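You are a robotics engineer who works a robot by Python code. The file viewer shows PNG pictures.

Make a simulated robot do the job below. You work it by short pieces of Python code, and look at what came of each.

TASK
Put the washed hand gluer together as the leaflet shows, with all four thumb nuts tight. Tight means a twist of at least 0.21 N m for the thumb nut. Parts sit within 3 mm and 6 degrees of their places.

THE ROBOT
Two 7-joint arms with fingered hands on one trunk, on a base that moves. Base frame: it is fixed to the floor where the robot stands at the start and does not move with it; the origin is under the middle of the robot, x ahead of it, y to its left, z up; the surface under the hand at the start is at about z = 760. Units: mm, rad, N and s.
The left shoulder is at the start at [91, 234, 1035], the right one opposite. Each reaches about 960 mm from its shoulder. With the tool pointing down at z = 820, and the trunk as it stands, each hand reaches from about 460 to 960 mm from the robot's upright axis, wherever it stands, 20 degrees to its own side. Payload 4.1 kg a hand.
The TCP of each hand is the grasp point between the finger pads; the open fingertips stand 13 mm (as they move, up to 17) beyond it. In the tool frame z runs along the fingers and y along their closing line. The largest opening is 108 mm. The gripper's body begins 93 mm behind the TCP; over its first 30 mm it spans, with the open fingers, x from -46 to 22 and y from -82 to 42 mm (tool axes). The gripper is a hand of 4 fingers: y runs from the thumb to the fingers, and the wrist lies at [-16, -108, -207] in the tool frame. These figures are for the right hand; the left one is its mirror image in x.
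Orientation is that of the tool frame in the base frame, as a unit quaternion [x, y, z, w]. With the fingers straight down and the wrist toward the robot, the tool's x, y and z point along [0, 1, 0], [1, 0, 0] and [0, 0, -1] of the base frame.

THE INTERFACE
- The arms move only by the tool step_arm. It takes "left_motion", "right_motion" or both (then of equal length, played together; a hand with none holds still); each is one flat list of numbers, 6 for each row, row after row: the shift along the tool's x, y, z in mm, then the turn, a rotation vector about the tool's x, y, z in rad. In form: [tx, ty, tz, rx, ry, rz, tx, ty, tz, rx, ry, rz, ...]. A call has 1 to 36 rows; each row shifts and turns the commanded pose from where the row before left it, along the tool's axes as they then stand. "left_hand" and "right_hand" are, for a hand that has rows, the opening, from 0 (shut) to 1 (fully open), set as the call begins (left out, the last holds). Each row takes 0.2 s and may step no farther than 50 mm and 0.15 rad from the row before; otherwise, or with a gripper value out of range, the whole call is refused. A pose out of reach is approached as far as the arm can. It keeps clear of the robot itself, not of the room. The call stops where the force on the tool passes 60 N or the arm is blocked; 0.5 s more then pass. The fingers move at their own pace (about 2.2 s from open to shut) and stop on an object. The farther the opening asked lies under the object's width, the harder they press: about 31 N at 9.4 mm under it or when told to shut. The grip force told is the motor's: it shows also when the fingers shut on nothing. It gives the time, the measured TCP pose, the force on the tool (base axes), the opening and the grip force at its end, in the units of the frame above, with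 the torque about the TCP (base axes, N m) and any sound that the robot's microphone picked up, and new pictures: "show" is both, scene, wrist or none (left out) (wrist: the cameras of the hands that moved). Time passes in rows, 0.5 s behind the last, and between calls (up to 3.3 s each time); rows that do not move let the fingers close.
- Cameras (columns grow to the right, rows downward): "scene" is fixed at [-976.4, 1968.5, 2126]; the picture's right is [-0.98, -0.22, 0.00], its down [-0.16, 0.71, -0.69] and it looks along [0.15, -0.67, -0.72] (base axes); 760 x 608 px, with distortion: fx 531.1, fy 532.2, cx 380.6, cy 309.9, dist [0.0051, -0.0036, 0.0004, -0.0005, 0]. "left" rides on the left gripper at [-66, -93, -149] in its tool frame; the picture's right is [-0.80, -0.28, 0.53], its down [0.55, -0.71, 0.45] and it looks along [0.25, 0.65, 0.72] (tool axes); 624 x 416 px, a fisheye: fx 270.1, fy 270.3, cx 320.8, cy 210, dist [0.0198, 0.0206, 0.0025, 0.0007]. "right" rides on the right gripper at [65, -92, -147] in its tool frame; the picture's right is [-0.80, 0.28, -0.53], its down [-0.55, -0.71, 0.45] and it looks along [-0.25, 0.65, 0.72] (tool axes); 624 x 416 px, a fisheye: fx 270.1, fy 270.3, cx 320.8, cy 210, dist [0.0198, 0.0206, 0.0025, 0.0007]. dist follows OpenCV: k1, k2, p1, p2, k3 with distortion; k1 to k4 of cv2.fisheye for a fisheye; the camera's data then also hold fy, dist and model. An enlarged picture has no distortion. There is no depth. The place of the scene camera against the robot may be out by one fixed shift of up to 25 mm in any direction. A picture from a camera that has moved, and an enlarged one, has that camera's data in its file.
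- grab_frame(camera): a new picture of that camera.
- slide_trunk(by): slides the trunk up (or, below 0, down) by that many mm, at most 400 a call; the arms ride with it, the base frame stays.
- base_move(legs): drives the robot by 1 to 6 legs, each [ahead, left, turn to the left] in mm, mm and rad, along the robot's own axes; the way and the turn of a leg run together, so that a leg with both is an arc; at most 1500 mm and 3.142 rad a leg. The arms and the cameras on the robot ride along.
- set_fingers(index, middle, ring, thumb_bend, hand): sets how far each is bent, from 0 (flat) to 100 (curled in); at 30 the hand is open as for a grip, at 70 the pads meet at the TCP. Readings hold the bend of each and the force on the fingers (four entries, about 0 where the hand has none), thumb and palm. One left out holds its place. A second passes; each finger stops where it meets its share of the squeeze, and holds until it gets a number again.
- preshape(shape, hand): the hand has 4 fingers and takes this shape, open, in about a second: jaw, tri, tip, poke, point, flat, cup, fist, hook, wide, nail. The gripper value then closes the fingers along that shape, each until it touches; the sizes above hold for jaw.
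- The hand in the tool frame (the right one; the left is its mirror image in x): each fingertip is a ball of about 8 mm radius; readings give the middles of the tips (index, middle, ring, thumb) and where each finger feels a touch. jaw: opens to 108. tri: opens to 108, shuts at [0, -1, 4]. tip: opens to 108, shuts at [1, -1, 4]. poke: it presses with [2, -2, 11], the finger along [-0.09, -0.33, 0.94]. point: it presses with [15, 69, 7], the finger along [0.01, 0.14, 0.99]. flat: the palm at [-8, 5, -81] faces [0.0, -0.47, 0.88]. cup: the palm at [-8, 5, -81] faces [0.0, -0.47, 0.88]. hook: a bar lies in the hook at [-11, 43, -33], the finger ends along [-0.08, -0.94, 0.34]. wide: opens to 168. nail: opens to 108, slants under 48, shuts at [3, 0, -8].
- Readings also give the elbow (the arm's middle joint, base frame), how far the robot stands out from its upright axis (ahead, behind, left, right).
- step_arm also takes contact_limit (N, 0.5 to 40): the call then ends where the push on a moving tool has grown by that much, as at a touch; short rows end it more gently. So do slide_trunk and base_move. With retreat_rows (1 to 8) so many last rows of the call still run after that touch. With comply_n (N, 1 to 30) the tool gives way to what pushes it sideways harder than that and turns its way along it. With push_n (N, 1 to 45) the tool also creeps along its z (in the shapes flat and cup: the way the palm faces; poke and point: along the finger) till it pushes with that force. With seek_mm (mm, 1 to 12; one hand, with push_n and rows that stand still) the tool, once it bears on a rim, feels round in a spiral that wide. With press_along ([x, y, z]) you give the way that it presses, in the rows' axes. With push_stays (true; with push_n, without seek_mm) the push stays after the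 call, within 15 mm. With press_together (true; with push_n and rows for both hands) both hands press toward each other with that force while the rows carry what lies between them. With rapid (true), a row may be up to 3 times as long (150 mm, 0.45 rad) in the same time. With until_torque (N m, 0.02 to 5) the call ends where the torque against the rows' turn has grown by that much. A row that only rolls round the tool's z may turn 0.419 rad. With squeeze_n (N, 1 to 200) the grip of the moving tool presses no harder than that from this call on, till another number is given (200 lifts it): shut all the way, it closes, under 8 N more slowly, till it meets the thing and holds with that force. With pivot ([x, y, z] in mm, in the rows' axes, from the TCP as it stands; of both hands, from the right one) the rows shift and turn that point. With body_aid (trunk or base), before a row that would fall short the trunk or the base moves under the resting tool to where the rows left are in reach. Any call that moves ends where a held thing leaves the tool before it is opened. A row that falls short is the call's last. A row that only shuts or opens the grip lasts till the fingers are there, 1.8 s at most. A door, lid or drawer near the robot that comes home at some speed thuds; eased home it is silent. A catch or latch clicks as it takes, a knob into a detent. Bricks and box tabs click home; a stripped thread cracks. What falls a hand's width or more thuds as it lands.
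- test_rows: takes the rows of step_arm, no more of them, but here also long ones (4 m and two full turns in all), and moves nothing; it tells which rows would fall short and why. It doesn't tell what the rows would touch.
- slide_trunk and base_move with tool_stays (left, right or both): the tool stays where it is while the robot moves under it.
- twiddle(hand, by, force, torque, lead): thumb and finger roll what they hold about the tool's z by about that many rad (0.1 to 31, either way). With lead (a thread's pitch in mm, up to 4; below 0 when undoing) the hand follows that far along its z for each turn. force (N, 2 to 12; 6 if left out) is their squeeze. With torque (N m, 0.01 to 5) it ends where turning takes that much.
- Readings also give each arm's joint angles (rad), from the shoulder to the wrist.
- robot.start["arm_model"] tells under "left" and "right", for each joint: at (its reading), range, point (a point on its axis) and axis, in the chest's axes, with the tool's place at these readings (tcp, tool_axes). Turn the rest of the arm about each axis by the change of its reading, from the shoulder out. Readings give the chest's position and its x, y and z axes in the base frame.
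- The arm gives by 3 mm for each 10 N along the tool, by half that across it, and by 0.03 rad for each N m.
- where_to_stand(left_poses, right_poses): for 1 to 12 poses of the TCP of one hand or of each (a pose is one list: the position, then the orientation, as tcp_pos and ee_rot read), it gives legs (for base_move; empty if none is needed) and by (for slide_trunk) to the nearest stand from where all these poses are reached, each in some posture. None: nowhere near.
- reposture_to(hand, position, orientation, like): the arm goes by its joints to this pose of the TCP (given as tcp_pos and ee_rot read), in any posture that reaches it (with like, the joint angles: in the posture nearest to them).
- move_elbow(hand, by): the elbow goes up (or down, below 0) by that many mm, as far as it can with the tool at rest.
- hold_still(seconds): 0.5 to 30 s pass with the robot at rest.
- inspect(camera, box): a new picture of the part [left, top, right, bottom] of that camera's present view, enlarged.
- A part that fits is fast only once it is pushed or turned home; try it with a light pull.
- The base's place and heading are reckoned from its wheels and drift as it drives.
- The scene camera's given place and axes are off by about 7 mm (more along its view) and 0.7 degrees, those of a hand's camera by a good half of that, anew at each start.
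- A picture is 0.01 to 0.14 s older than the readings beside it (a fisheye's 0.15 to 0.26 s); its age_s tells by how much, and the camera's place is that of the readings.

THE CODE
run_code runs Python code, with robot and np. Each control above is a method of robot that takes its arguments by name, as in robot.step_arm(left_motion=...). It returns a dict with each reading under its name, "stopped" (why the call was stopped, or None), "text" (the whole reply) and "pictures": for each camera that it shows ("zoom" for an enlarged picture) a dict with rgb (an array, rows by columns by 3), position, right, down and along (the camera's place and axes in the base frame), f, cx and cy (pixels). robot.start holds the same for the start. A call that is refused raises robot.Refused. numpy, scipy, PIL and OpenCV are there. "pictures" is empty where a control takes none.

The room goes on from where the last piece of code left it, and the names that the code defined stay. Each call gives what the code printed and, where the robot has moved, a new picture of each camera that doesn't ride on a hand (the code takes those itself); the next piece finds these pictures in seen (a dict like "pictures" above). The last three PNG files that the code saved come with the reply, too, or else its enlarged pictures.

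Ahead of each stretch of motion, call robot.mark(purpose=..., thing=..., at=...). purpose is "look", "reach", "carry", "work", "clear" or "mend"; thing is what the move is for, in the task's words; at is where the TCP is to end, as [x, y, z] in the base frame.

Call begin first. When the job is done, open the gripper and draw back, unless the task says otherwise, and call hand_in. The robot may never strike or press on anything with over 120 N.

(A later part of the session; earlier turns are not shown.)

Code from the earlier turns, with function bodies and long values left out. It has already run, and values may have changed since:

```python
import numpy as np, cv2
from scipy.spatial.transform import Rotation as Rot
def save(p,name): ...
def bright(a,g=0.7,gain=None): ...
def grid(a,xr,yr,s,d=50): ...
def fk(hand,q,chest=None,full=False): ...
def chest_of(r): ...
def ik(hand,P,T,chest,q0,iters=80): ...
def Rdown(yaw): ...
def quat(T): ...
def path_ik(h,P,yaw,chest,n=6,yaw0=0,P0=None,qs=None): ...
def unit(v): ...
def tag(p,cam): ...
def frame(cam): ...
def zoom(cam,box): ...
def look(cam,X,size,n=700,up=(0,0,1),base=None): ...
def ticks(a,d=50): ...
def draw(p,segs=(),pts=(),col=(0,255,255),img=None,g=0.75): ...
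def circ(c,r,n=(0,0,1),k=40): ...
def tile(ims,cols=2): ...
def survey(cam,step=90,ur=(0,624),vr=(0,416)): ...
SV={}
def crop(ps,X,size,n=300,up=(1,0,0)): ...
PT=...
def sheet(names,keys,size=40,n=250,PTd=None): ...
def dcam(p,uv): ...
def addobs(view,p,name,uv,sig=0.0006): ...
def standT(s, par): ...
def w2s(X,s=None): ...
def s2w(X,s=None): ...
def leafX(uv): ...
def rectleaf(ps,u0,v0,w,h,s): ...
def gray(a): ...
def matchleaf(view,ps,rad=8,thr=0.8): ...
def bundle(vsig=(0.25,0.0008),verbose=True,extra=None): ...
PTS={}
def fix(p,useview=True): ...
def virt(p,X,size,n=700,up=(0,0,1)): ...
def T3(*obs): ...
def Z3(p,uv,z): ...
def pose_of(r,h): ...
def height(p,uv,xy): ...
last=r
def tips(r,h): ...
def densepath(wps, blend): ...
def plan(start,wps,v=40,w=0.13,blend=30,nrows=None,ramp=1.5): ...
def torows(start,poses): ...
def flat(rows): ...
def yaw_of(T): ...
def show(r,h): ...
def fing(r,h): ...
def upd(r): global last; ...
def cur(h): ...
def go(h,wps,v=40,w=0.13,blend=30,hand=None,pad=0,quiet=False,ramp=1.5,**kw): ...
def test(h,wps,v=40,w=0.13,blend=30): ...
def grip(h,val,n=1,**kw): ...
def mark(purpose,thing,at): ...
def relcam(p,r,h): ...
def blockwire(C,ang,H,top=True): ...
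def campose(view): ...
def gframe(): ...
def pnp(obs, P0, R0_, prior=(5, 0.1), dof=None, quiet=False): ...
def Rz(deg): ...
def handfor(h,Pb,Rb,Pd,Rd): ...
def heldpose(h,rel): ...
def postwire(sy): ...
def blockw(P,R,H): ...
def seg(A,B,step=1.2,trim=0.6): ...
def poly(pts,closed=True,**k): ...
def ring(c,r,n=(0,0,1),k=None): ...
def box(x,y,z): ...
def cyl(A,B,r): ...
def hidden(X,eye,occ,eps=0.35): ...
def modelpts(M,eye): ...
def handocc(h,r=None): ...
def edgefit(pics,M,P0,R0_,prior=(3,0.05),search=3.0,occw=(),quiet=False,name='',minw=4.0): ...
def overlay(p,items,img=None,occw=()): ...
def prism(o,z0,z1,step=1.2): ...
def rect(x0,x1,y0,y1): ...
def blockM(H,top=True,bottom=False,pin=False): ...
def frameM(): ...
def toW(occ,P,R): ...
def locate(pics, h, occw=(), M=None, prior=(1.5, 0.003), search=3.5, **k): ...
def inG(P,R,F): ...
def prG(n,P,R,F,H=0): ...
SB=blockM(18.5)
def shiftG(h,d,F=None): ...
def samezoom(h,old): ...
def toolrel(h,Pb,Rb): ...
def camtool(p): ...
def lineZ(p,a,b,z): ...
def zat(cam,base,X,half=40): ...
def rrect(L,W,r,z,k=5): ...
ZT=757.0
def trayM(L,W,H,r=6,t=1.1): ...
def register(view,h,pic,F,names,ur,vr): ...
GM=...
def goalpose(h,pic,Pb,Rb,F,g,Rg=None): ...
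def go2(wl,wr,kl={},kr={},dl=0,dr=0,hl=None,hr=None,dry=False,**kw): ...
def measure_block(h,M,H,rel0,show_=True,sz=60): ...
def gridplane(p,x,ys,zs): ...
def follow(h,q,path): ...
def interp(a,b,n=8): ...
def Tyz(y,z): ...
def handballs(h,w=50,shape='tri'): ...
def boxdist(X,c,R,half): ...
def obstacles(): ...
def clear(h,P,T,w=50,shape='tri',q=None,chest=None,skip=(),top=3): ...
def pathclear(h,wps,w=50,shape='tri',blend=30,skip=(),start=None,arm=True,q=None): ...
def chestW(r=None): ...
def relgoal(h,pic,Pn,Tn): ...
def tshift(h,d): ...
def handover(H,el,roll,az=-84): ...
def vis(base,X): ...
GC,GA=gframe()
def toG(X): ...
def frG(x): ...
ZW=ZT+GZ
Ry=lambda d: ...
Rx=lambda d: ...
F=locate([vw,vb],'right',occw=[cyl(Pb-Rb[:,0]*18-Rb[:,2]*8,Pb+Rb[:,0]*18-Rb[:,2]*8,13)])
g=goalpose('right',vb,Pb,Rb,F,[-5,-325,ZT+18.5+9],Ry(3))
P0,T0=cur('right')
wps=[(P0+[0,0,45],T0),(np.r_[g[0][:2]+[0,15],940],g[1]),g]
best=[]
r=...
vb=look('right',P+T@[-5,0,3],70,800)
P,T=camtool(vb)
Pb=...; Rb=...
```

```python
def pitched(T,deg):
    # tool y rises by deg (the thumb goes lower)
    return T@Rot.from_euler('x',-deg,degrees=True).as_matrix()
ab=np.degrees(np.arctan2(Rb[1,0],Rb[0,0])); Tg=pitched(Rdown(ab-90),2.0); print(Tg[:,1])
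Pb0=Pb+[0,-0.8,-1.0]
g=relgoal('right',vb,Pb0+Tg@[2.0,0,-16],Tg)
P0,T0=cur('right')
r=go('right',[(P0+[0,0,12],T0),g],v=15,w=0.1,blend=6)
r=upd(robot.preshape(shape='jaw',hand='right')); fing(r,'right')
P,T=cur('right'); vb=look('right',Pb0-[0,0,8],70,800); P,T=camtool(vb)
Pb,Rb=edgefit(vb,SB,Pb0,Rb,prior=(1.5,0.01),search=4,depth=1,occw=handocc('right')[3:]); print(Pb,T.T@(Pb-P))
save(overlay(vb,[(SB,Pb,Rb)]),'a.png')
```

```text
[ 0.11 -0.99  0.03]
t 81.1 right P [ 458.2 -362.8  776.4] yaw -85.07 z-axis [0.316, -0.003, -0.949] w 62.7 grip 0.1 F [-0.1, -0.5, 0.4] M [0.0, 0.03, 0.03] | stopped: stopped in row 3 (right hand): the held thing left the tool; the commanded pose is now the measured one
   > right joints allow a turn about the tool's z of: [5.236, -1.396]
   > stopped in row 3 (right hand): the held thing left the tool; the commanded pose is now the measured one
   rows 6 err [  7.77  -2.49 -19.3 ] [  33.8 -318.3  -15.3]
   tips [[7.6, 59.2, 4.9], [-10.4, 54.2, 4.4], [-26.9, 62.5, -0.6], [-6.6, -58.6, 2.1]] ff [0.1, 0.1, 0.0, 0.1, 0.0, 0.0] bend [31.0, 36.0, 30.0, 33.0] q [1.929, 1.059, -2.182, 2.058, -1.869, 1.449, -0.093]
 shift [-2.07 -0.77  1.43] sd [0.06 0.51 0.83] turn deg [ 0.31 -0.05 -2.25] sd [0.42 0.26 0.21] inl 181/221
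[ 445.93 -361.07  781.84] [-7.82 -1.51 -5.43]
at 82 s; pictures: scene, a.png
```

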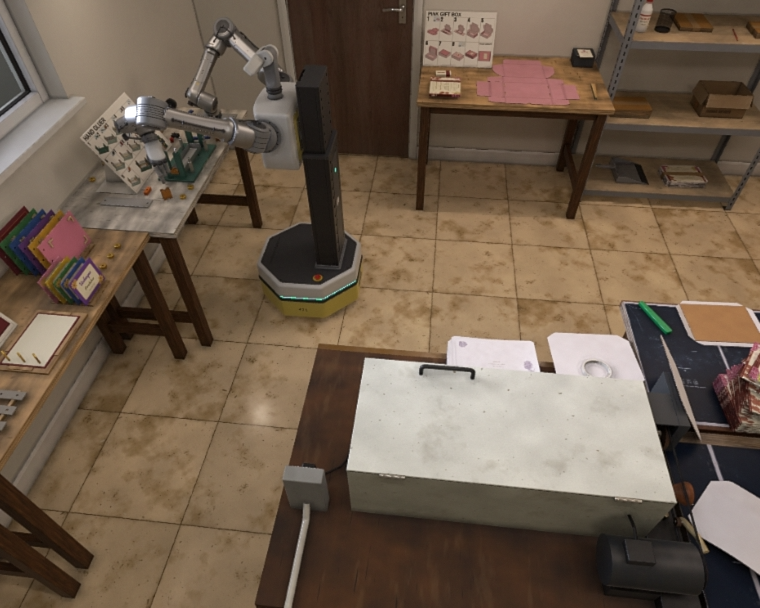

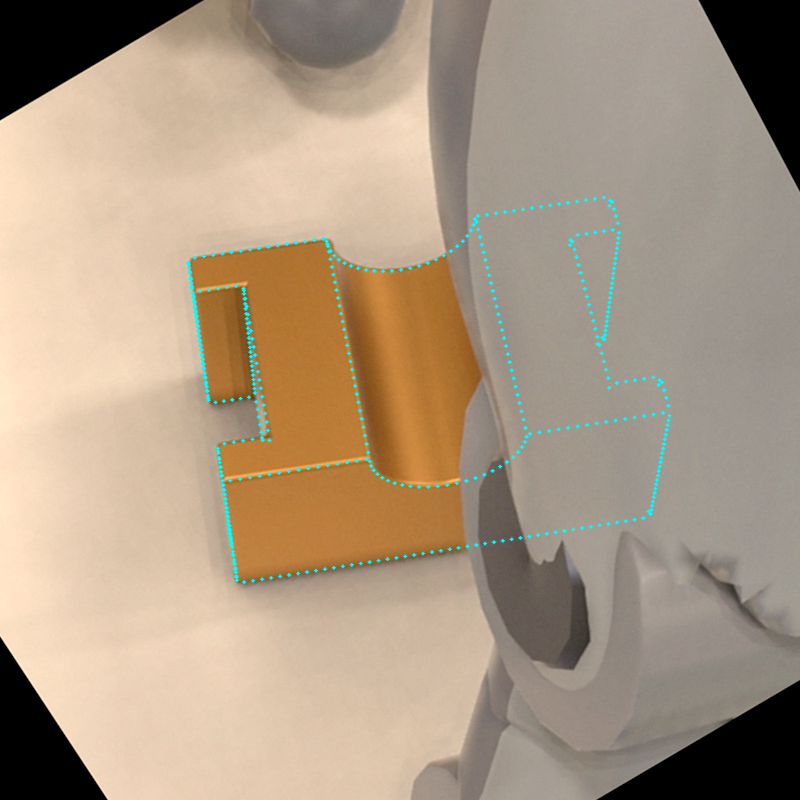

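```python
ab=np.degrees(np.arctan2(Rb[1,0],Rb[0,0])); Tg=pitched(Rdown(ab-90),2.0)
Pb0=Pb+[0,-0.8,-1.0]
g=relgoal('right',vb,Pb0+Tg@[2.0,0,-2],Tg)
r=go('right',[g],v=15,w=0.1,hand=0.42,pad=2); fing(r,'right')
if not r['stopped']:
    r=go('right',[shiftG('right',[0,0,-10])],v=2.5,contact_limit=2); fing(r,'right')
P,T=cur('right'); vb=look('right',Pb0-[0,0,8],70,800); P,T=camtool(vb)
Pb,Rb=edgefit(vb,SB,Pb0,Rb,prior=(1.5,0.01),search=4,depth=1,occw=handocc('right')[3:]); print(Pb,T.T@(Pb-P),Rot.from_matrix(T.T@Rb).as_euler('xyz',degrees=True))
save(overlay(vb,[(SB,Pb,Rb)]),'a.png')
```

```text
t 83.9 right P [ 449.2 -362.8  781.3] yaw -85.76 z-axis [0.003, -0.038, -0.999] w 44.7 grip 0.1 F [-0.1, -0.4, 0.0] M [-0.01, -0.03, 0.02] | stopped: None
   > right joints allow a turn about the tool's z of: [3.84, -1.92]
   rows 7 err [-1.56 -0.12  1.15] [-3.7 -2.5 -1.6]
   tips [[8.0, 28.8, 3.6], [-9.7, 30.0, 3.2], [-26.9, 31.0, -0.3], [-2.9, -29.5, 3.8]] ff [0.0, 0.0, 0.0, 0.0, 0.0, 0.0] bend [54.0, 54.0, 53.0, 54.0] q [1.913, 1.047, -2.162, 1.868, -1.602, 1.506, -0.476]
t 85.7 right P [ 449.  -361.4  774.7] yaw -85.64 z-axis [0.003, -0.038, -0.999] w 45.1 grip 0.1 F [-0.3, 0.6, 1.3] M [0.0, 0.02, -0.02] | stopped: stopped in row 6 (right hand): the force on the tool changed by as much as was asked; the commanded pose now lies on the row's line, as far along as the tool got
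   > right joints allow a turn about the tool's z of: [3.84, -1.92]
   > stopped in row 6 (right hand): the force on the tool changed by as much as was asked; the commanded pose now lies on the row's line, as far along as the tool got
   rows 6 err [-0.2  1.4  3.4] [-0.  0.  2.]
   tips [[8.4, 29.6, 4.3], [-10.1, 31.9, 4.1], [-26.9, 31.0, -0.3], [-2.7, -31.4, 3.0]] ff [0.0, 0.0, 0.0, 0.0, 0.3, 0.0] bend [54.0, 53.0, 53.0, 53.0] q [1.899, 1.04, -2.162, 1.866, -1.611, 1.499, -0.466]
 shift [1.8  1.28 0.55] sd [0.13 0.29 0.43] turn deg [ 0.05 -0.05 -0.68] sd [0.28 0.26 0.19] inl 247/309
[ 447.74 -360.6   781.39] [-1.7  -1.25 -7.35] [-177.33   -0.14    0.69]
at 86 s; pictures: scene, a.png
```

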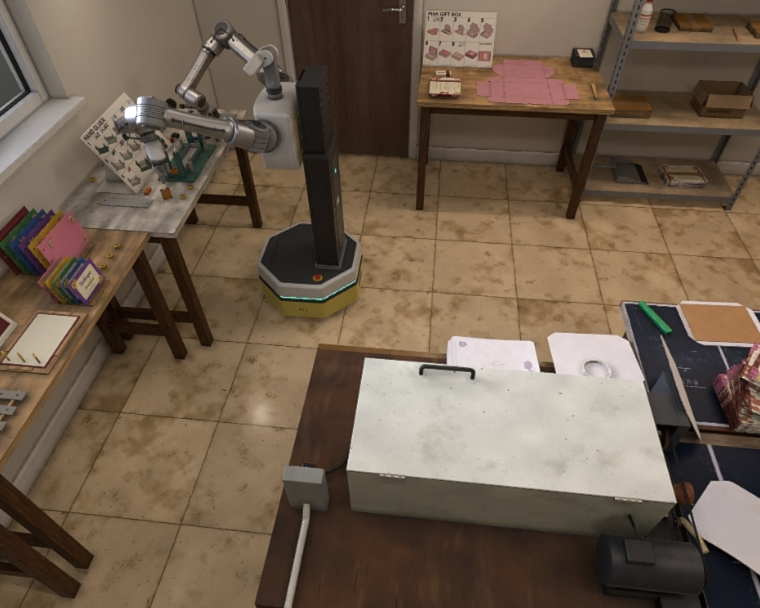

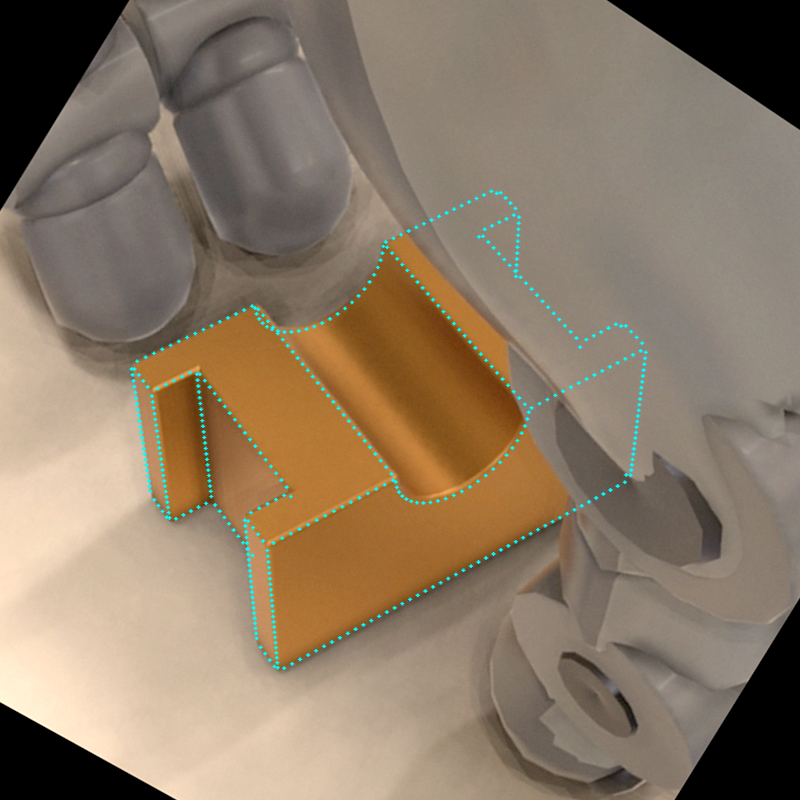

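```python
r=upd(robot.step_arm(right_motion=[-2,-1,-0.6,0,0,0]+[0]*6*5,right_hand=0,squeeze_n=20)); show(r,'right'); fing(r,'right')
r=upd(robot.set_fingers(ring=30,hand='right')); show(r,'right'); fing(r,'right')
P,T=cur('right'); vb=look('right',Pb0-[0,0,8],70,800); P,T=camtool(vb)
Pb,Rb=edgefit(vb,SB,Pb,Rb,prior=(1.5,0.03),search=4,depth=1,occw=handocc('right')[3:]); print(Pb,T.T@(Pb-P),Rot.from_matrix(T.T@Rb).as_euler('xyz',degrees=True))
save(overlay(vb,[(SB,Pb,Rb)]),'a.png')
```

```text
t 87.3 right P [ 447.4 -361.   773.6] yaw -85.76 z-axis [0.003, -0.038, -0.999] w 20.6 grip 20.0 F [0.2, 0.3, -0.2] M [0.01, 0.03, 0.03] | stopped: None
   > right joints allow a turn about the tool's z of: [3.84, -1.92]
   tips [[9.5, 15.4, 4.1], [-10.5, 16.5, 3.7], [-27.4, 12.5, 0.2], [-0.1, -17.9, 2.0]] ff [8.8, 5.3, 0.0, 0.0, 14.0, 0.0] bend [64.0, 63.0, 67.0, 62.0] q [1.899, 1.038, -2.162, 1.871, -1.611, 1.501, -0.459]
t 88.3 right P [ 447.4 -361.   773.5] yaw -85.76 z-axis [0.003, -0.038, -0.999] w 19.0 grip 16.5 F [0.0, -0.4, -0.4] M [-0.01, 0.01, 0.01] | stopped: None
   tips [[7.9, 15.5, 4.5], [-10.1, 16.3, 3.7], [-27.4, 42.8, 4.0], [-0.1, -17.9, 2.0]] ff [10.7, 6.2, 0.0, 0.0, 16.8, 0.0] bend [64.0, 64.0, 43.0, 62.0] q [1.899, 1.038, -2.162, 1.871, -1.611, 1.501, -0.459]
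 shift [-1.39  1.6   1.2 ] sd [0.15 0.35 0.5 ] turn deg [ 0.46 -0.09  0.85] sd [0.38 0.3  0.21] inl 203/286
[ 446.35 -359.    782.59] [ 0.16 -1.76 -7.54] [-176.84    0.05   -0.1 ]
at 88 s; pictures: scene, a.png
```

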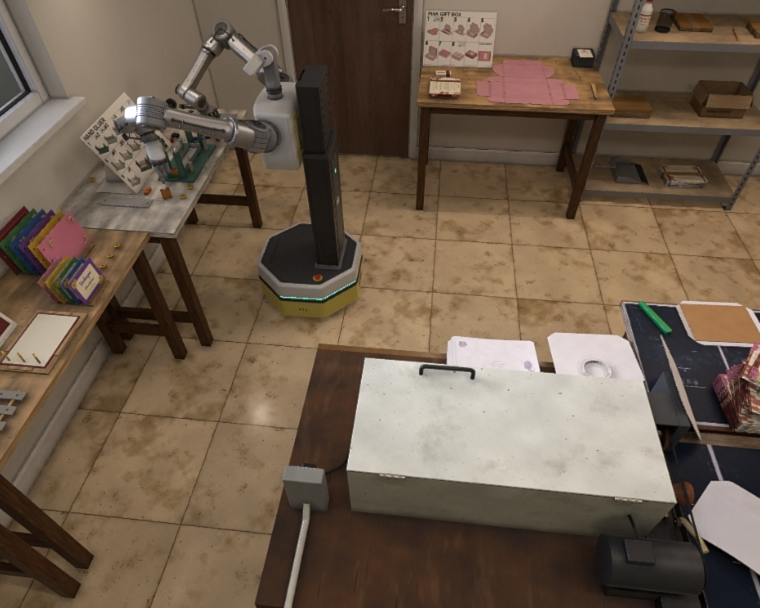

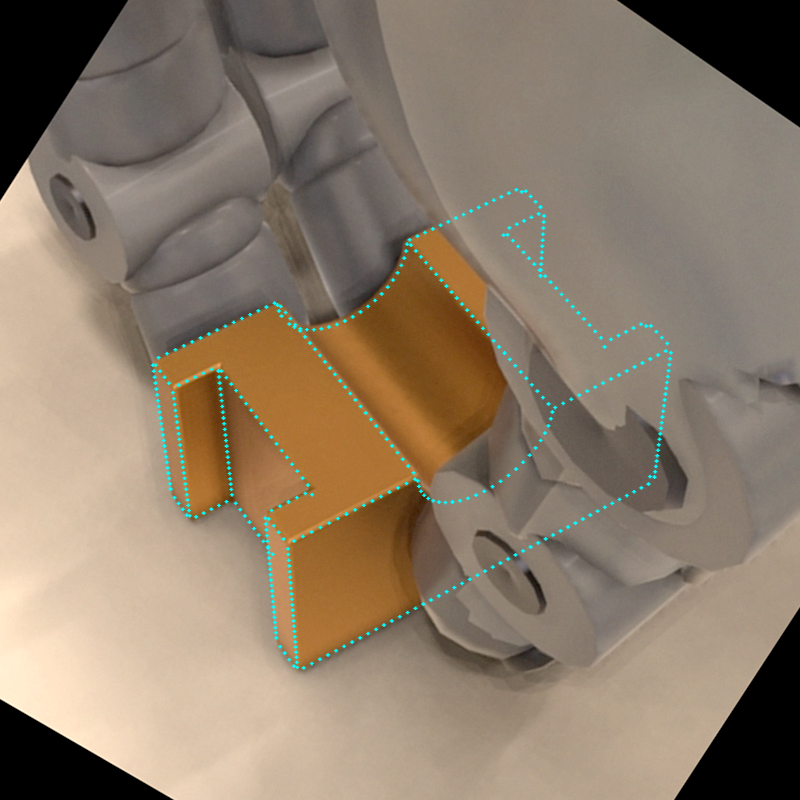

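```python
def carrypose(rel,g,Rg=None):
    Rd=Rz(GA)@(np.eye(3) if Rg is None else Rg); T=Rd@rel[1].T; return frG(g)-T@rel[0],T
REL=(T.T@(Pb-P),T.T@Rb)
g=carrypose(REL,[0,-134.25,901+18.5]); P0,T0=cur('right')
wps=[(P0+[0,0,60],T0),(np.r_[P0[0]-3,P0[1]+50,965],g[1]),(g[0]+[0,0,42],g[1]),g]
pathclear('right',wps,w=22,shape='jaw',blend=[25,55,22],skip=('table',))
mark('carry','second lower bearing block',frG([0,-134,840]))
r=go('right',wps,v=32,blend=[25,55,22],ramp=2.5); fing(r,'right')
vb,Pb,Rb,F=measure_block('right',SB,18.5,REL[0])
```

```text
clearance [(9.9, 'stud-1-1', 20, [434.0, -173.0, 925.0]), (10.8, 'post-1-1', 20, [434.0, -173.0, 917.0]), (11.8, 'post+1-1', 0, [434.0, -173.0, 917.0]), (17.2, 'stud+1-1', 0, [434.0, -173.0, 925.0])] margin 0.19 err 0.0
t 92.3 right P [ 434.5 -172.   919.2] yaw -83.92 z-axis [0.007, -0.056, -0.998] w 19.0 grip 17.0 F [0.8, 0.4, -2.2] M [0.01, 0.03, -0.04] | stopped: None
   > right joints allow a turn about the tool's z of: [3.665, -2.443]
   rows 14 err [0.45 0.73 2.6 ] [-0.7 -1.8  0.9]
   tips [[7.9, 15.5, 4.5], [-10.1, 16.3, 3.7], [-26.8, 47.0, 4.5], [-0.1, -17.9, 2.0]] ff [10.4, 6.2, 0.1, 0.0, 16.8, 0.0] bend [65.0, 64.0, 40.0, 62.0] q [2.14, 0.724, -1.969, 1.688, -1.246, 1.751, -0.449]
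block shift [-0.07 -0.1   0.  ] sd [0.15 0.39 0.53] turn deg [ 0.11 -0.47  1.02] sd [0.33 0.27 0.22] inl 229/274
frame shift [-1.62 -0.33  0.53] sd [0.06 0.16 0.25] turn deg [-0.12  0.   -0.07] sd [0.06 0.03 0.07] inl 503/702
block in G [   0.52 -132.17  920.66] foot [   0.68 -132.11  902.17] rotvec deg [ 0.17 -0.5   1.09]
in tool [ 0.08 -1.67 -7.53]
at 92 s; pictures: scene, a.png
```

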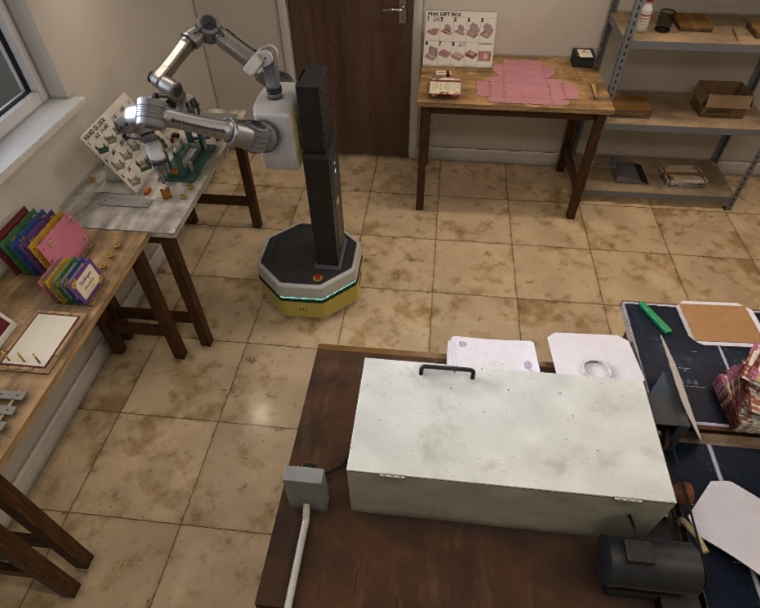

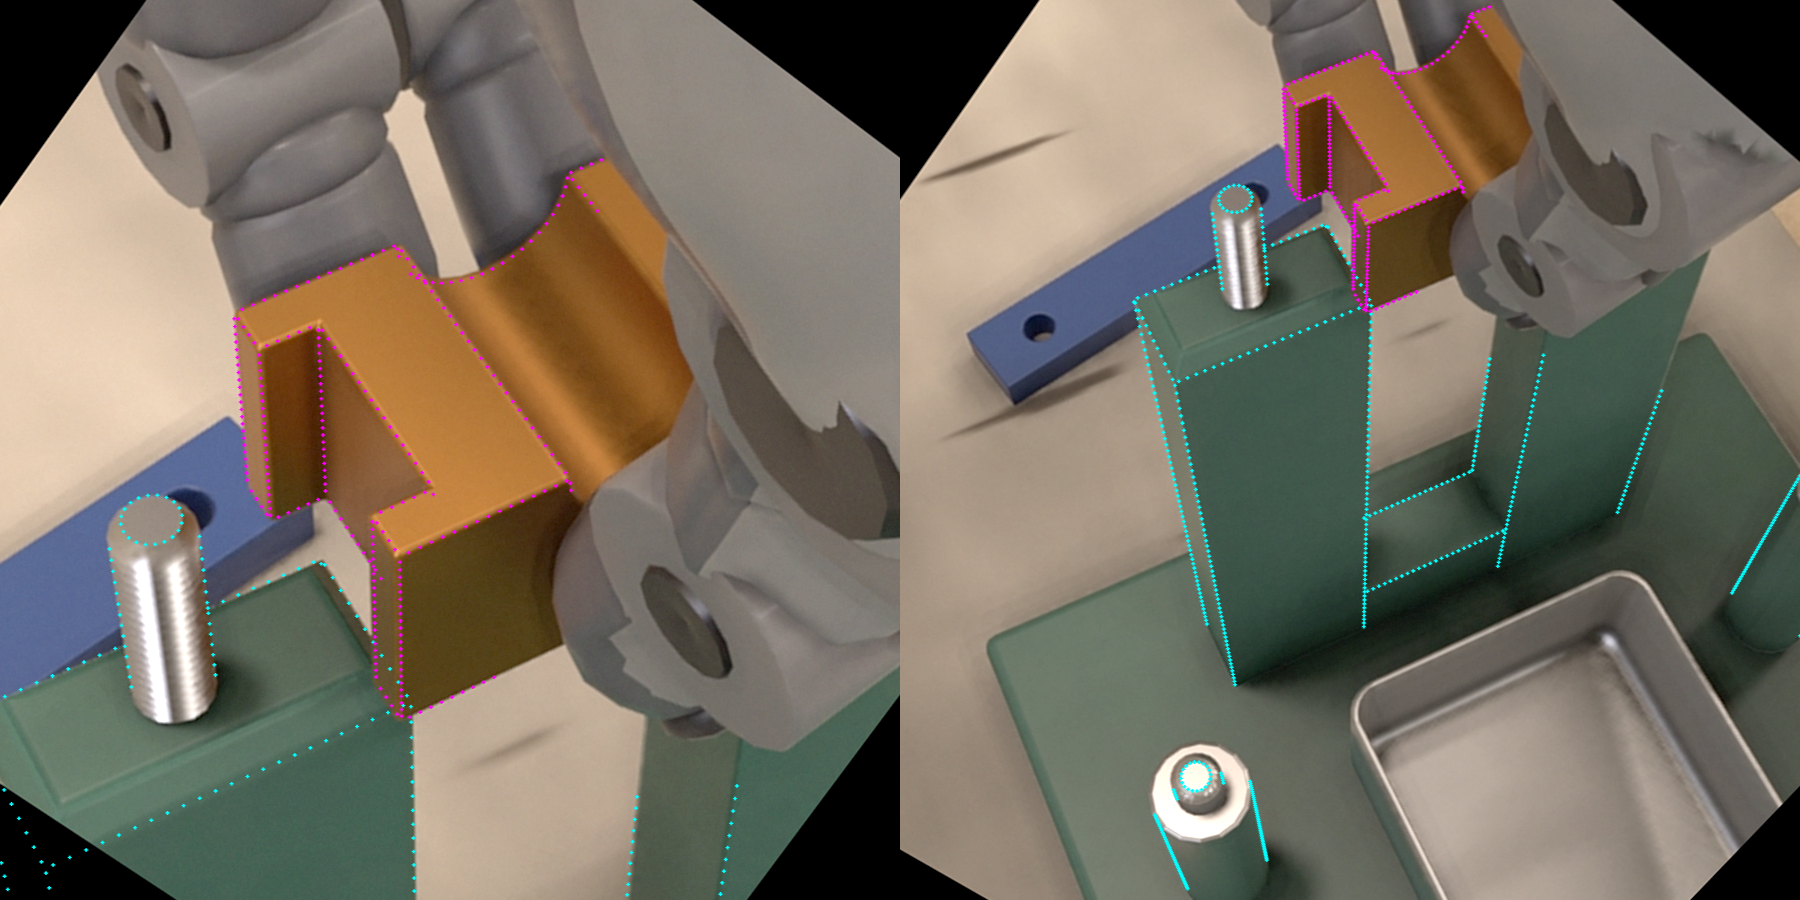

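```python
def bytips(h,pic,Pb,Rb,idx=(0,1),wt=0.7):
    P,T=camtool(pic); tp=np.array(last[h+'_fingertips']); mid=P+T@((tp[list(idx)].mean(0)+tp[3])/2)
    d=unit(Pb-fix(pic)['position']); s=((mid-Pb)@Rb[:,1])/(d@Rb[:,1]); print('depth fix',round(s,2)); return Pb+d*s*wt
Pb=bytips('right',vb,Pb,Rb); prG('block',Pb,Rb,F,18.5)
g1=goalpose('right',vb,Pb,Rb,F,[0,-134.2,897+18.5]); g3=goalpose('right',vb,Pb,Rb,F,[0,-134.2,825.5+18.5])
r=go('right',[g1,g3],v=5,blend=1,contact_limit=8); fing(r,'right')
vw=look('right',cur('right')[0]+[0,0,10],130,900); save(bright(vw),'a.png')
```

```text
depth fix 2.31
block in G [  -0.03 -133.05  919.42] foot [   0.13 -132.99  900.93] rotvec deg [ 0.17 -0.5   1.09]
t 96.2 right P [ 434.4 -172.3  842.7] yaw -84.95 z-axis [0.0, -0.054, -0.999] w 19.0 grip 17.3 F [1.5, 3.4, -0.5] M [0.07, 0.01, 0.0] | stopped: None
   > right joints allow a turn about the tool's z of: [3.665, -2.269]
   rows 17 err [-0.16  1.1  -1.08] [ 5.7 -2.7  0.8]
   tips [[7.2, 14.4, 3.9], [-10.1, 16.3, 3.7], [-26.8, 47.0, 4.5], [0.6, -17.1, 2.6]] ff [9.6, 6.1, 0.0, 0.0, 18.5, 0.0] bend [65.0, 64.0, 40.0, 61.0] q [2.032, 0.658, -2.012, 1.695, -1.292, 1.655, -0.356]
at 96 s; pictures: scene, a.png
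```

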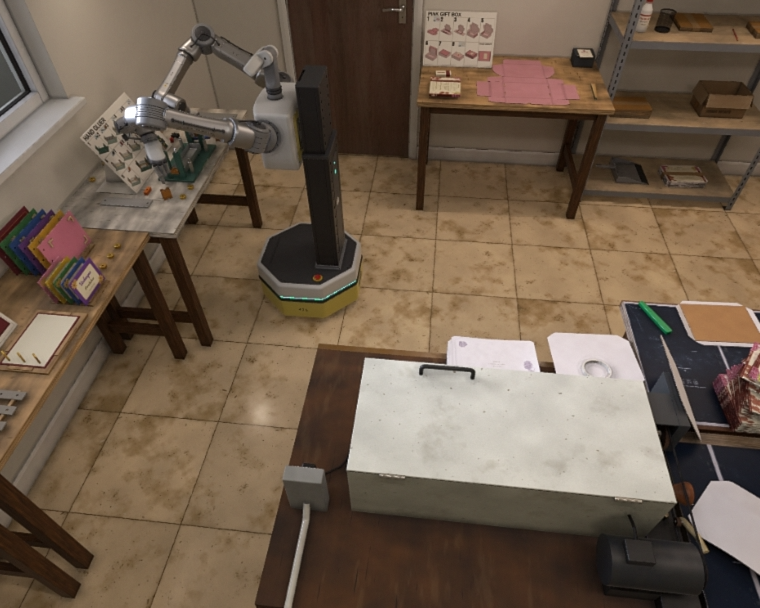

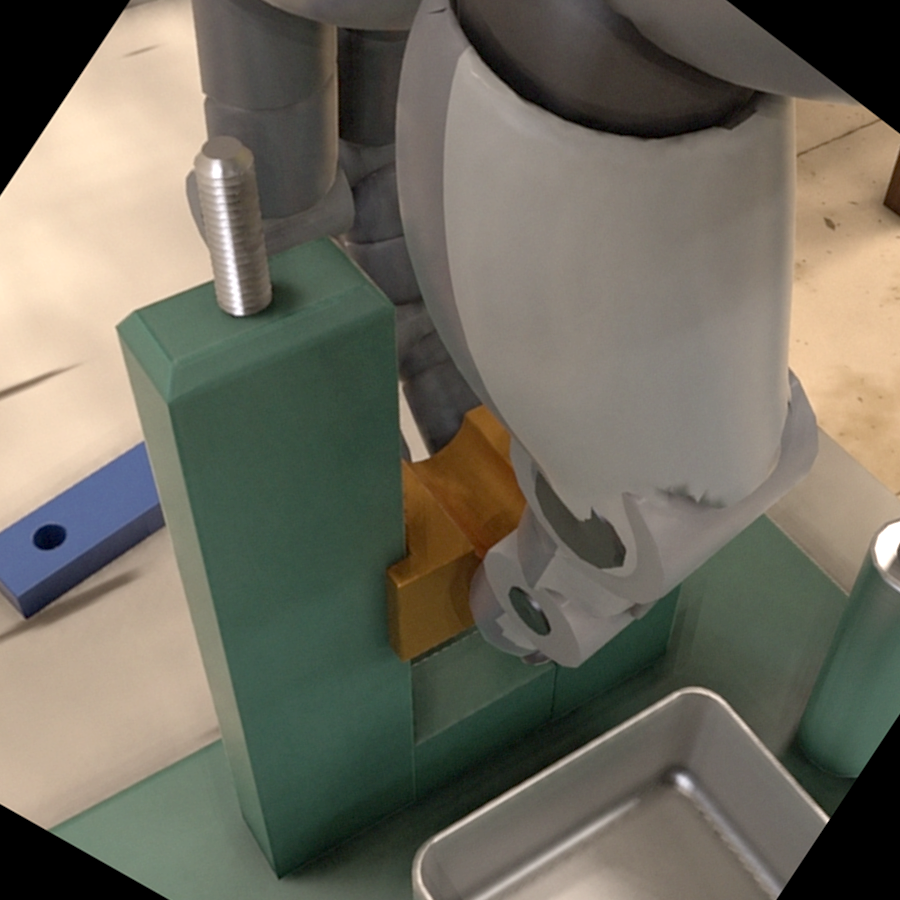

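```python
mark('clear','second lower bearing block',cur('right')[0])
r=grip('right',0.45)
def scaleM(M,k,c=(0,0,0)):
    k=np.ones(3)*k; c=np.array(c,float); f=lambda X:(X-c)*k+c; o=dict(M)
    o['e']=np.hstack([f(M['e'][:,:3]),M['e'][:,3:]])
    for key in ('occ','sil'):
        if key in M: o[key]=[(t[0],f(t[1]),f(t[2]))+t[3:] for t in M[key]]
    return o
print([np.round(toG(PTS[k]),2).tolist() for k in GM])
FM=scaleM(frameM(),1.004,(0,0,915.3)); GM={k:(np.array(v)-[0,0,915.3])*1.004+[0,0,915.3] for k,v in GM.items()}
SB=scaleM(blockM(18.5),1.011); TB=scaleM(blockM(43,True,True),1.011); YS=134.79; HS=18.7; HT=43.5
vw=look('right',frG([0,-134,815]),90,800); vw2=look('right',frG([20,-115,860]),150,900)
F=locate([vw2,vw],'right')
Pb,Rb=edgefit(vw,SB,F[0]+F[1]@[0,-YS,811],F[1],occw=handocc('right')+toW(FM['occ'][5:6],*F),name='block',prior=(1,0.02),search=2); prG('block',Pb,Rb,F,HS)
save(overlay(vw,[(FM,)+F,(SB,Pb,Rb)],occw=handocc('right')),'a.png')
```

```text
t 97.7 right P [ 432.6 -173.6  843.4] yaw -85.06 z-axis [-0.002, -0.056, -0.998] w 50.6 grip 0.0 F [0.1, 0.5, 0.5] M [-0.01, 0.0, -0.02] | stopped: None
   > right joints allow a turn about the tool's z of: [3.665, -2.269]
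   tips [[8.1, 31.3, 4.1], [-9.8, 31.3, 3.7], [-27.1, 62.4, 0.1], [-3.3, -32.8, 3.6]] ff [0.1, 0.0, 0.0, 0.0, 0.0, 0.0] bend [53.0, 52.0, 30.0, 51.0] q [2.032, 0.66, -2.014, 1.698, -1.292, 1.655, -0.354]
[[29.84, 134.73, 915.27], [-29.84, 134.76, 915.34], [29.78, -134.79, 915.3], [-29.78, -134.7, 916.88], [58.78, 95.8, 836.96], [-58.8, 95.83, 849.05], [59.18, -95.97, 836.14], [-58.67, -95.24, 848.78]]
frame shift [-0.23  1.2   0.2 ] sd [0.05 0.11 0.24] turn deg [0.16 0.02 0.02] sd [0.12 0.04 0.07] inl 415/692
block shift [-0.23  0.7   1.01] sd [0.18 0.33 0.57] turn deg [ 0.23 -0.59  0.44] sd [0.35 0.65 0.35] inl 122/191
block in G [  -0.15 -134.07  812.01] foot [   0.05 -134.01  793.31] rotvec deg [ 0.16 -0.61  0.44]
at 98 s; pictures: scene, a.png
```

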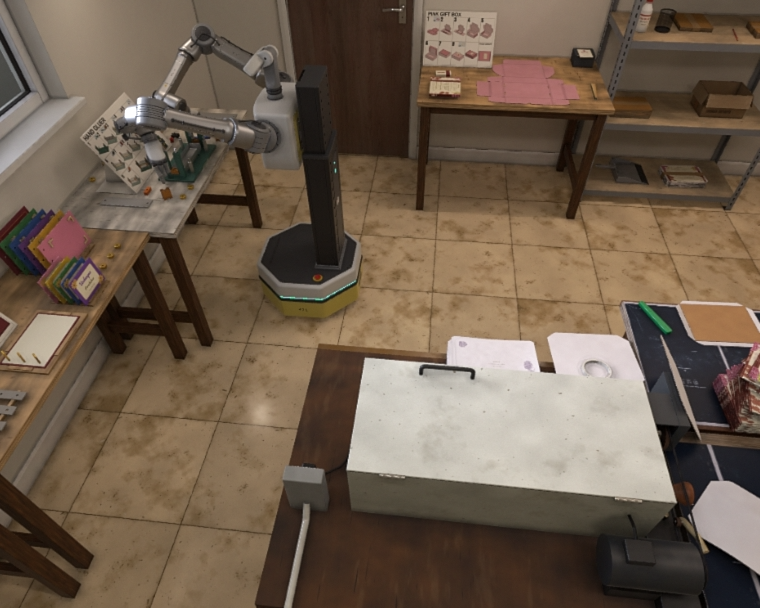

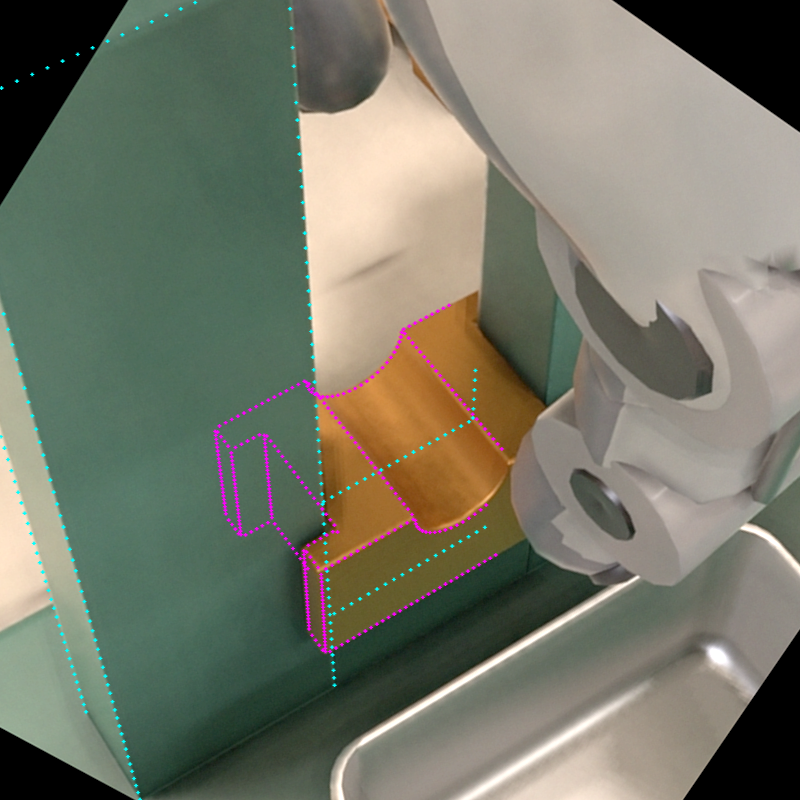

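```python
P0,T0=cur('right'); tgt=np.array([724,-340,885.])
wps=[(P0+[0,0,125],Rdown(GA-90)),(np.array([560,-275,965]),Rdown(-45)),(tgt,Rdown(GA))]
pathclear('right',wps,w=60,shape='jaw',blend=[25,70]); test('right',wps,blend=[25,70])
mark('reach','glue roller',[727,-340,805])
r=go('right',wps,blend=[25,70],hand=0.58); fing(r,'right')
R6=frame('right'); save(bright(R6),'a.png')
vs=[look('right',X,110,700,base=R6) for X in ([712,-215,800],[780,-205,800],[740,-470,800],[790,-125,775])]
save(tile([ticks(bright(p)) for p in vs]),'b.png')
```

```text
clearance [(5.9, 'stud-1-1', 40, [433.0, -174.0, 843.0]), (16.7, 'stud+1-1', 45, [433.0, -174.0, 843.0]), (21.3, 'post-1-1', 30, [433.0, -174.0, 843.0]), (23.7, 'post+1-1', 8, [433.0, -174.0, 843.0])] margin 0.20 err 0.0
every row is in reach
right fingertips at the last pose, as now bent (base frame): [[755.0, -329.0, 881.0], [758.0, -346.0, 881.0], [789.0, -360.0, 885.0], [692.0, -346.0, 882.0]]
t 102.3 right P [ 725.9 -338.3  885. ] yaw 6.32 z-axis [0.004, -0.004, -1.0] w 61.7 grip 0.0 F [-0.6, -0.4, -0.5] M [0.0, 0.03, 0.03] | stopped: None
   > right joints allow a turn about the tool's z of: [1.745, 0.0]
   rows 17 err [1.9 1.7 0. ] [-4.  -4.5  3.3]
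   tips [[8.4, 37.8, 3.6], [-10.2, 39.8, 4.5], [-26.5, 41.3, 0.3], [-4.2, -39.8, 3.2]] ff [0.0, 0.0, 0.1, 0.1, 0.1, 0.0] bend [48.0, 47.0, 46.0, 47.0] q [1.667, 1.101, -1.728, 1.079, -1.389, 0.82, -2.798]
at 102 s; pictures: scene, a.png, b.png
```

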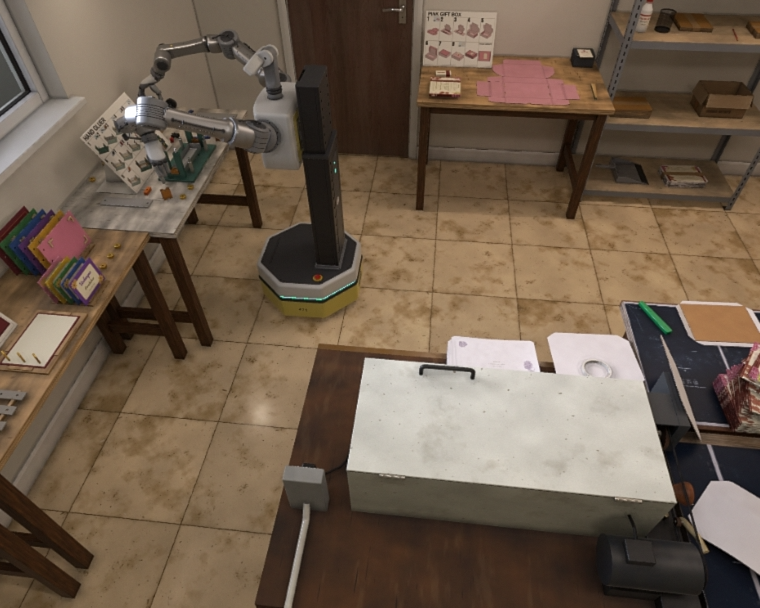

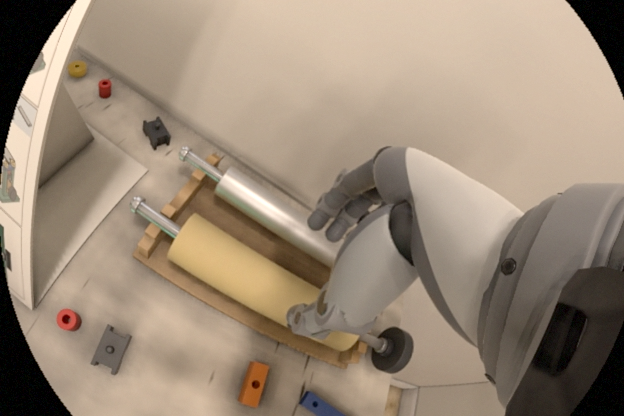

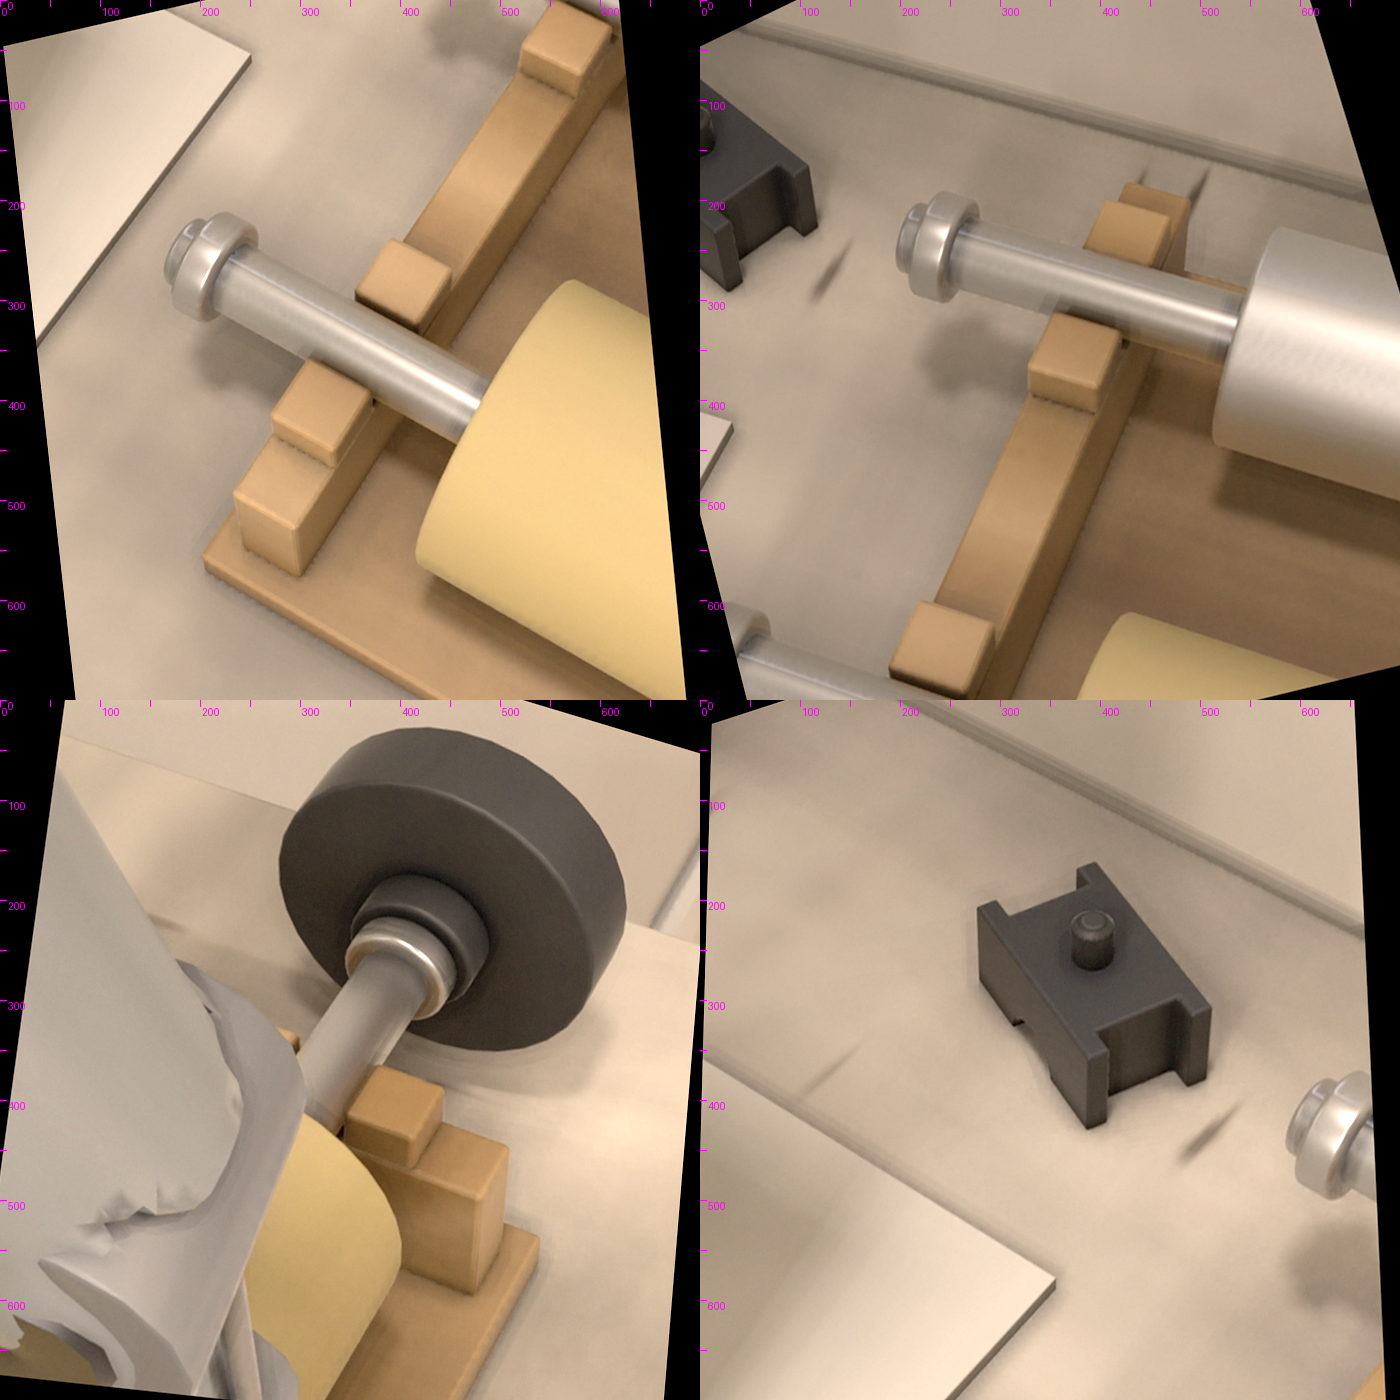

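```python
print(toG(Z3(R6,(105,84),ZW+18)),toG(Z3(R6,(78,65),ZW+11)))
PT['spr2']=Z3(R6,(105,84),ZW+18); PT['nut4']=Z3(R6,(78,65),ZW+11)
nms=['cap','spr','org','bar2A']
SV['R6']=[zat('right',R6,PTS[n],35) for n in nms]
c1,im=sheet(nms,['R6'],size=30,n=300,PTd=PTS)
hid=[look('right',PT[n],70,600,base=R6) for n in ('spr2','nut4')]
save(np.vstack([im,tile([ticks(bright(p)) for p in hid])]),'a.png')
vs.append(look('right',[722,-290,800],130,700,base=R6)); vs.append(look('right',[795,-290,800],130,700,base=R6))
old=[crop(SV['R0'],[715,-230,800],130,700),crop(SV['R5'],[715,-215,800],130,700),crop(SV['R0'],[785,-205,800],130,700),crop(SV['L7'],[720,-300,800],200,700)]
save(tile([bright(p) for p in old]),'b.png')
```

```text
[385.48 -14.3  775.  ] [390.59  54.48 768.  ]
at 102 s; pictures: a.png, b.png
```

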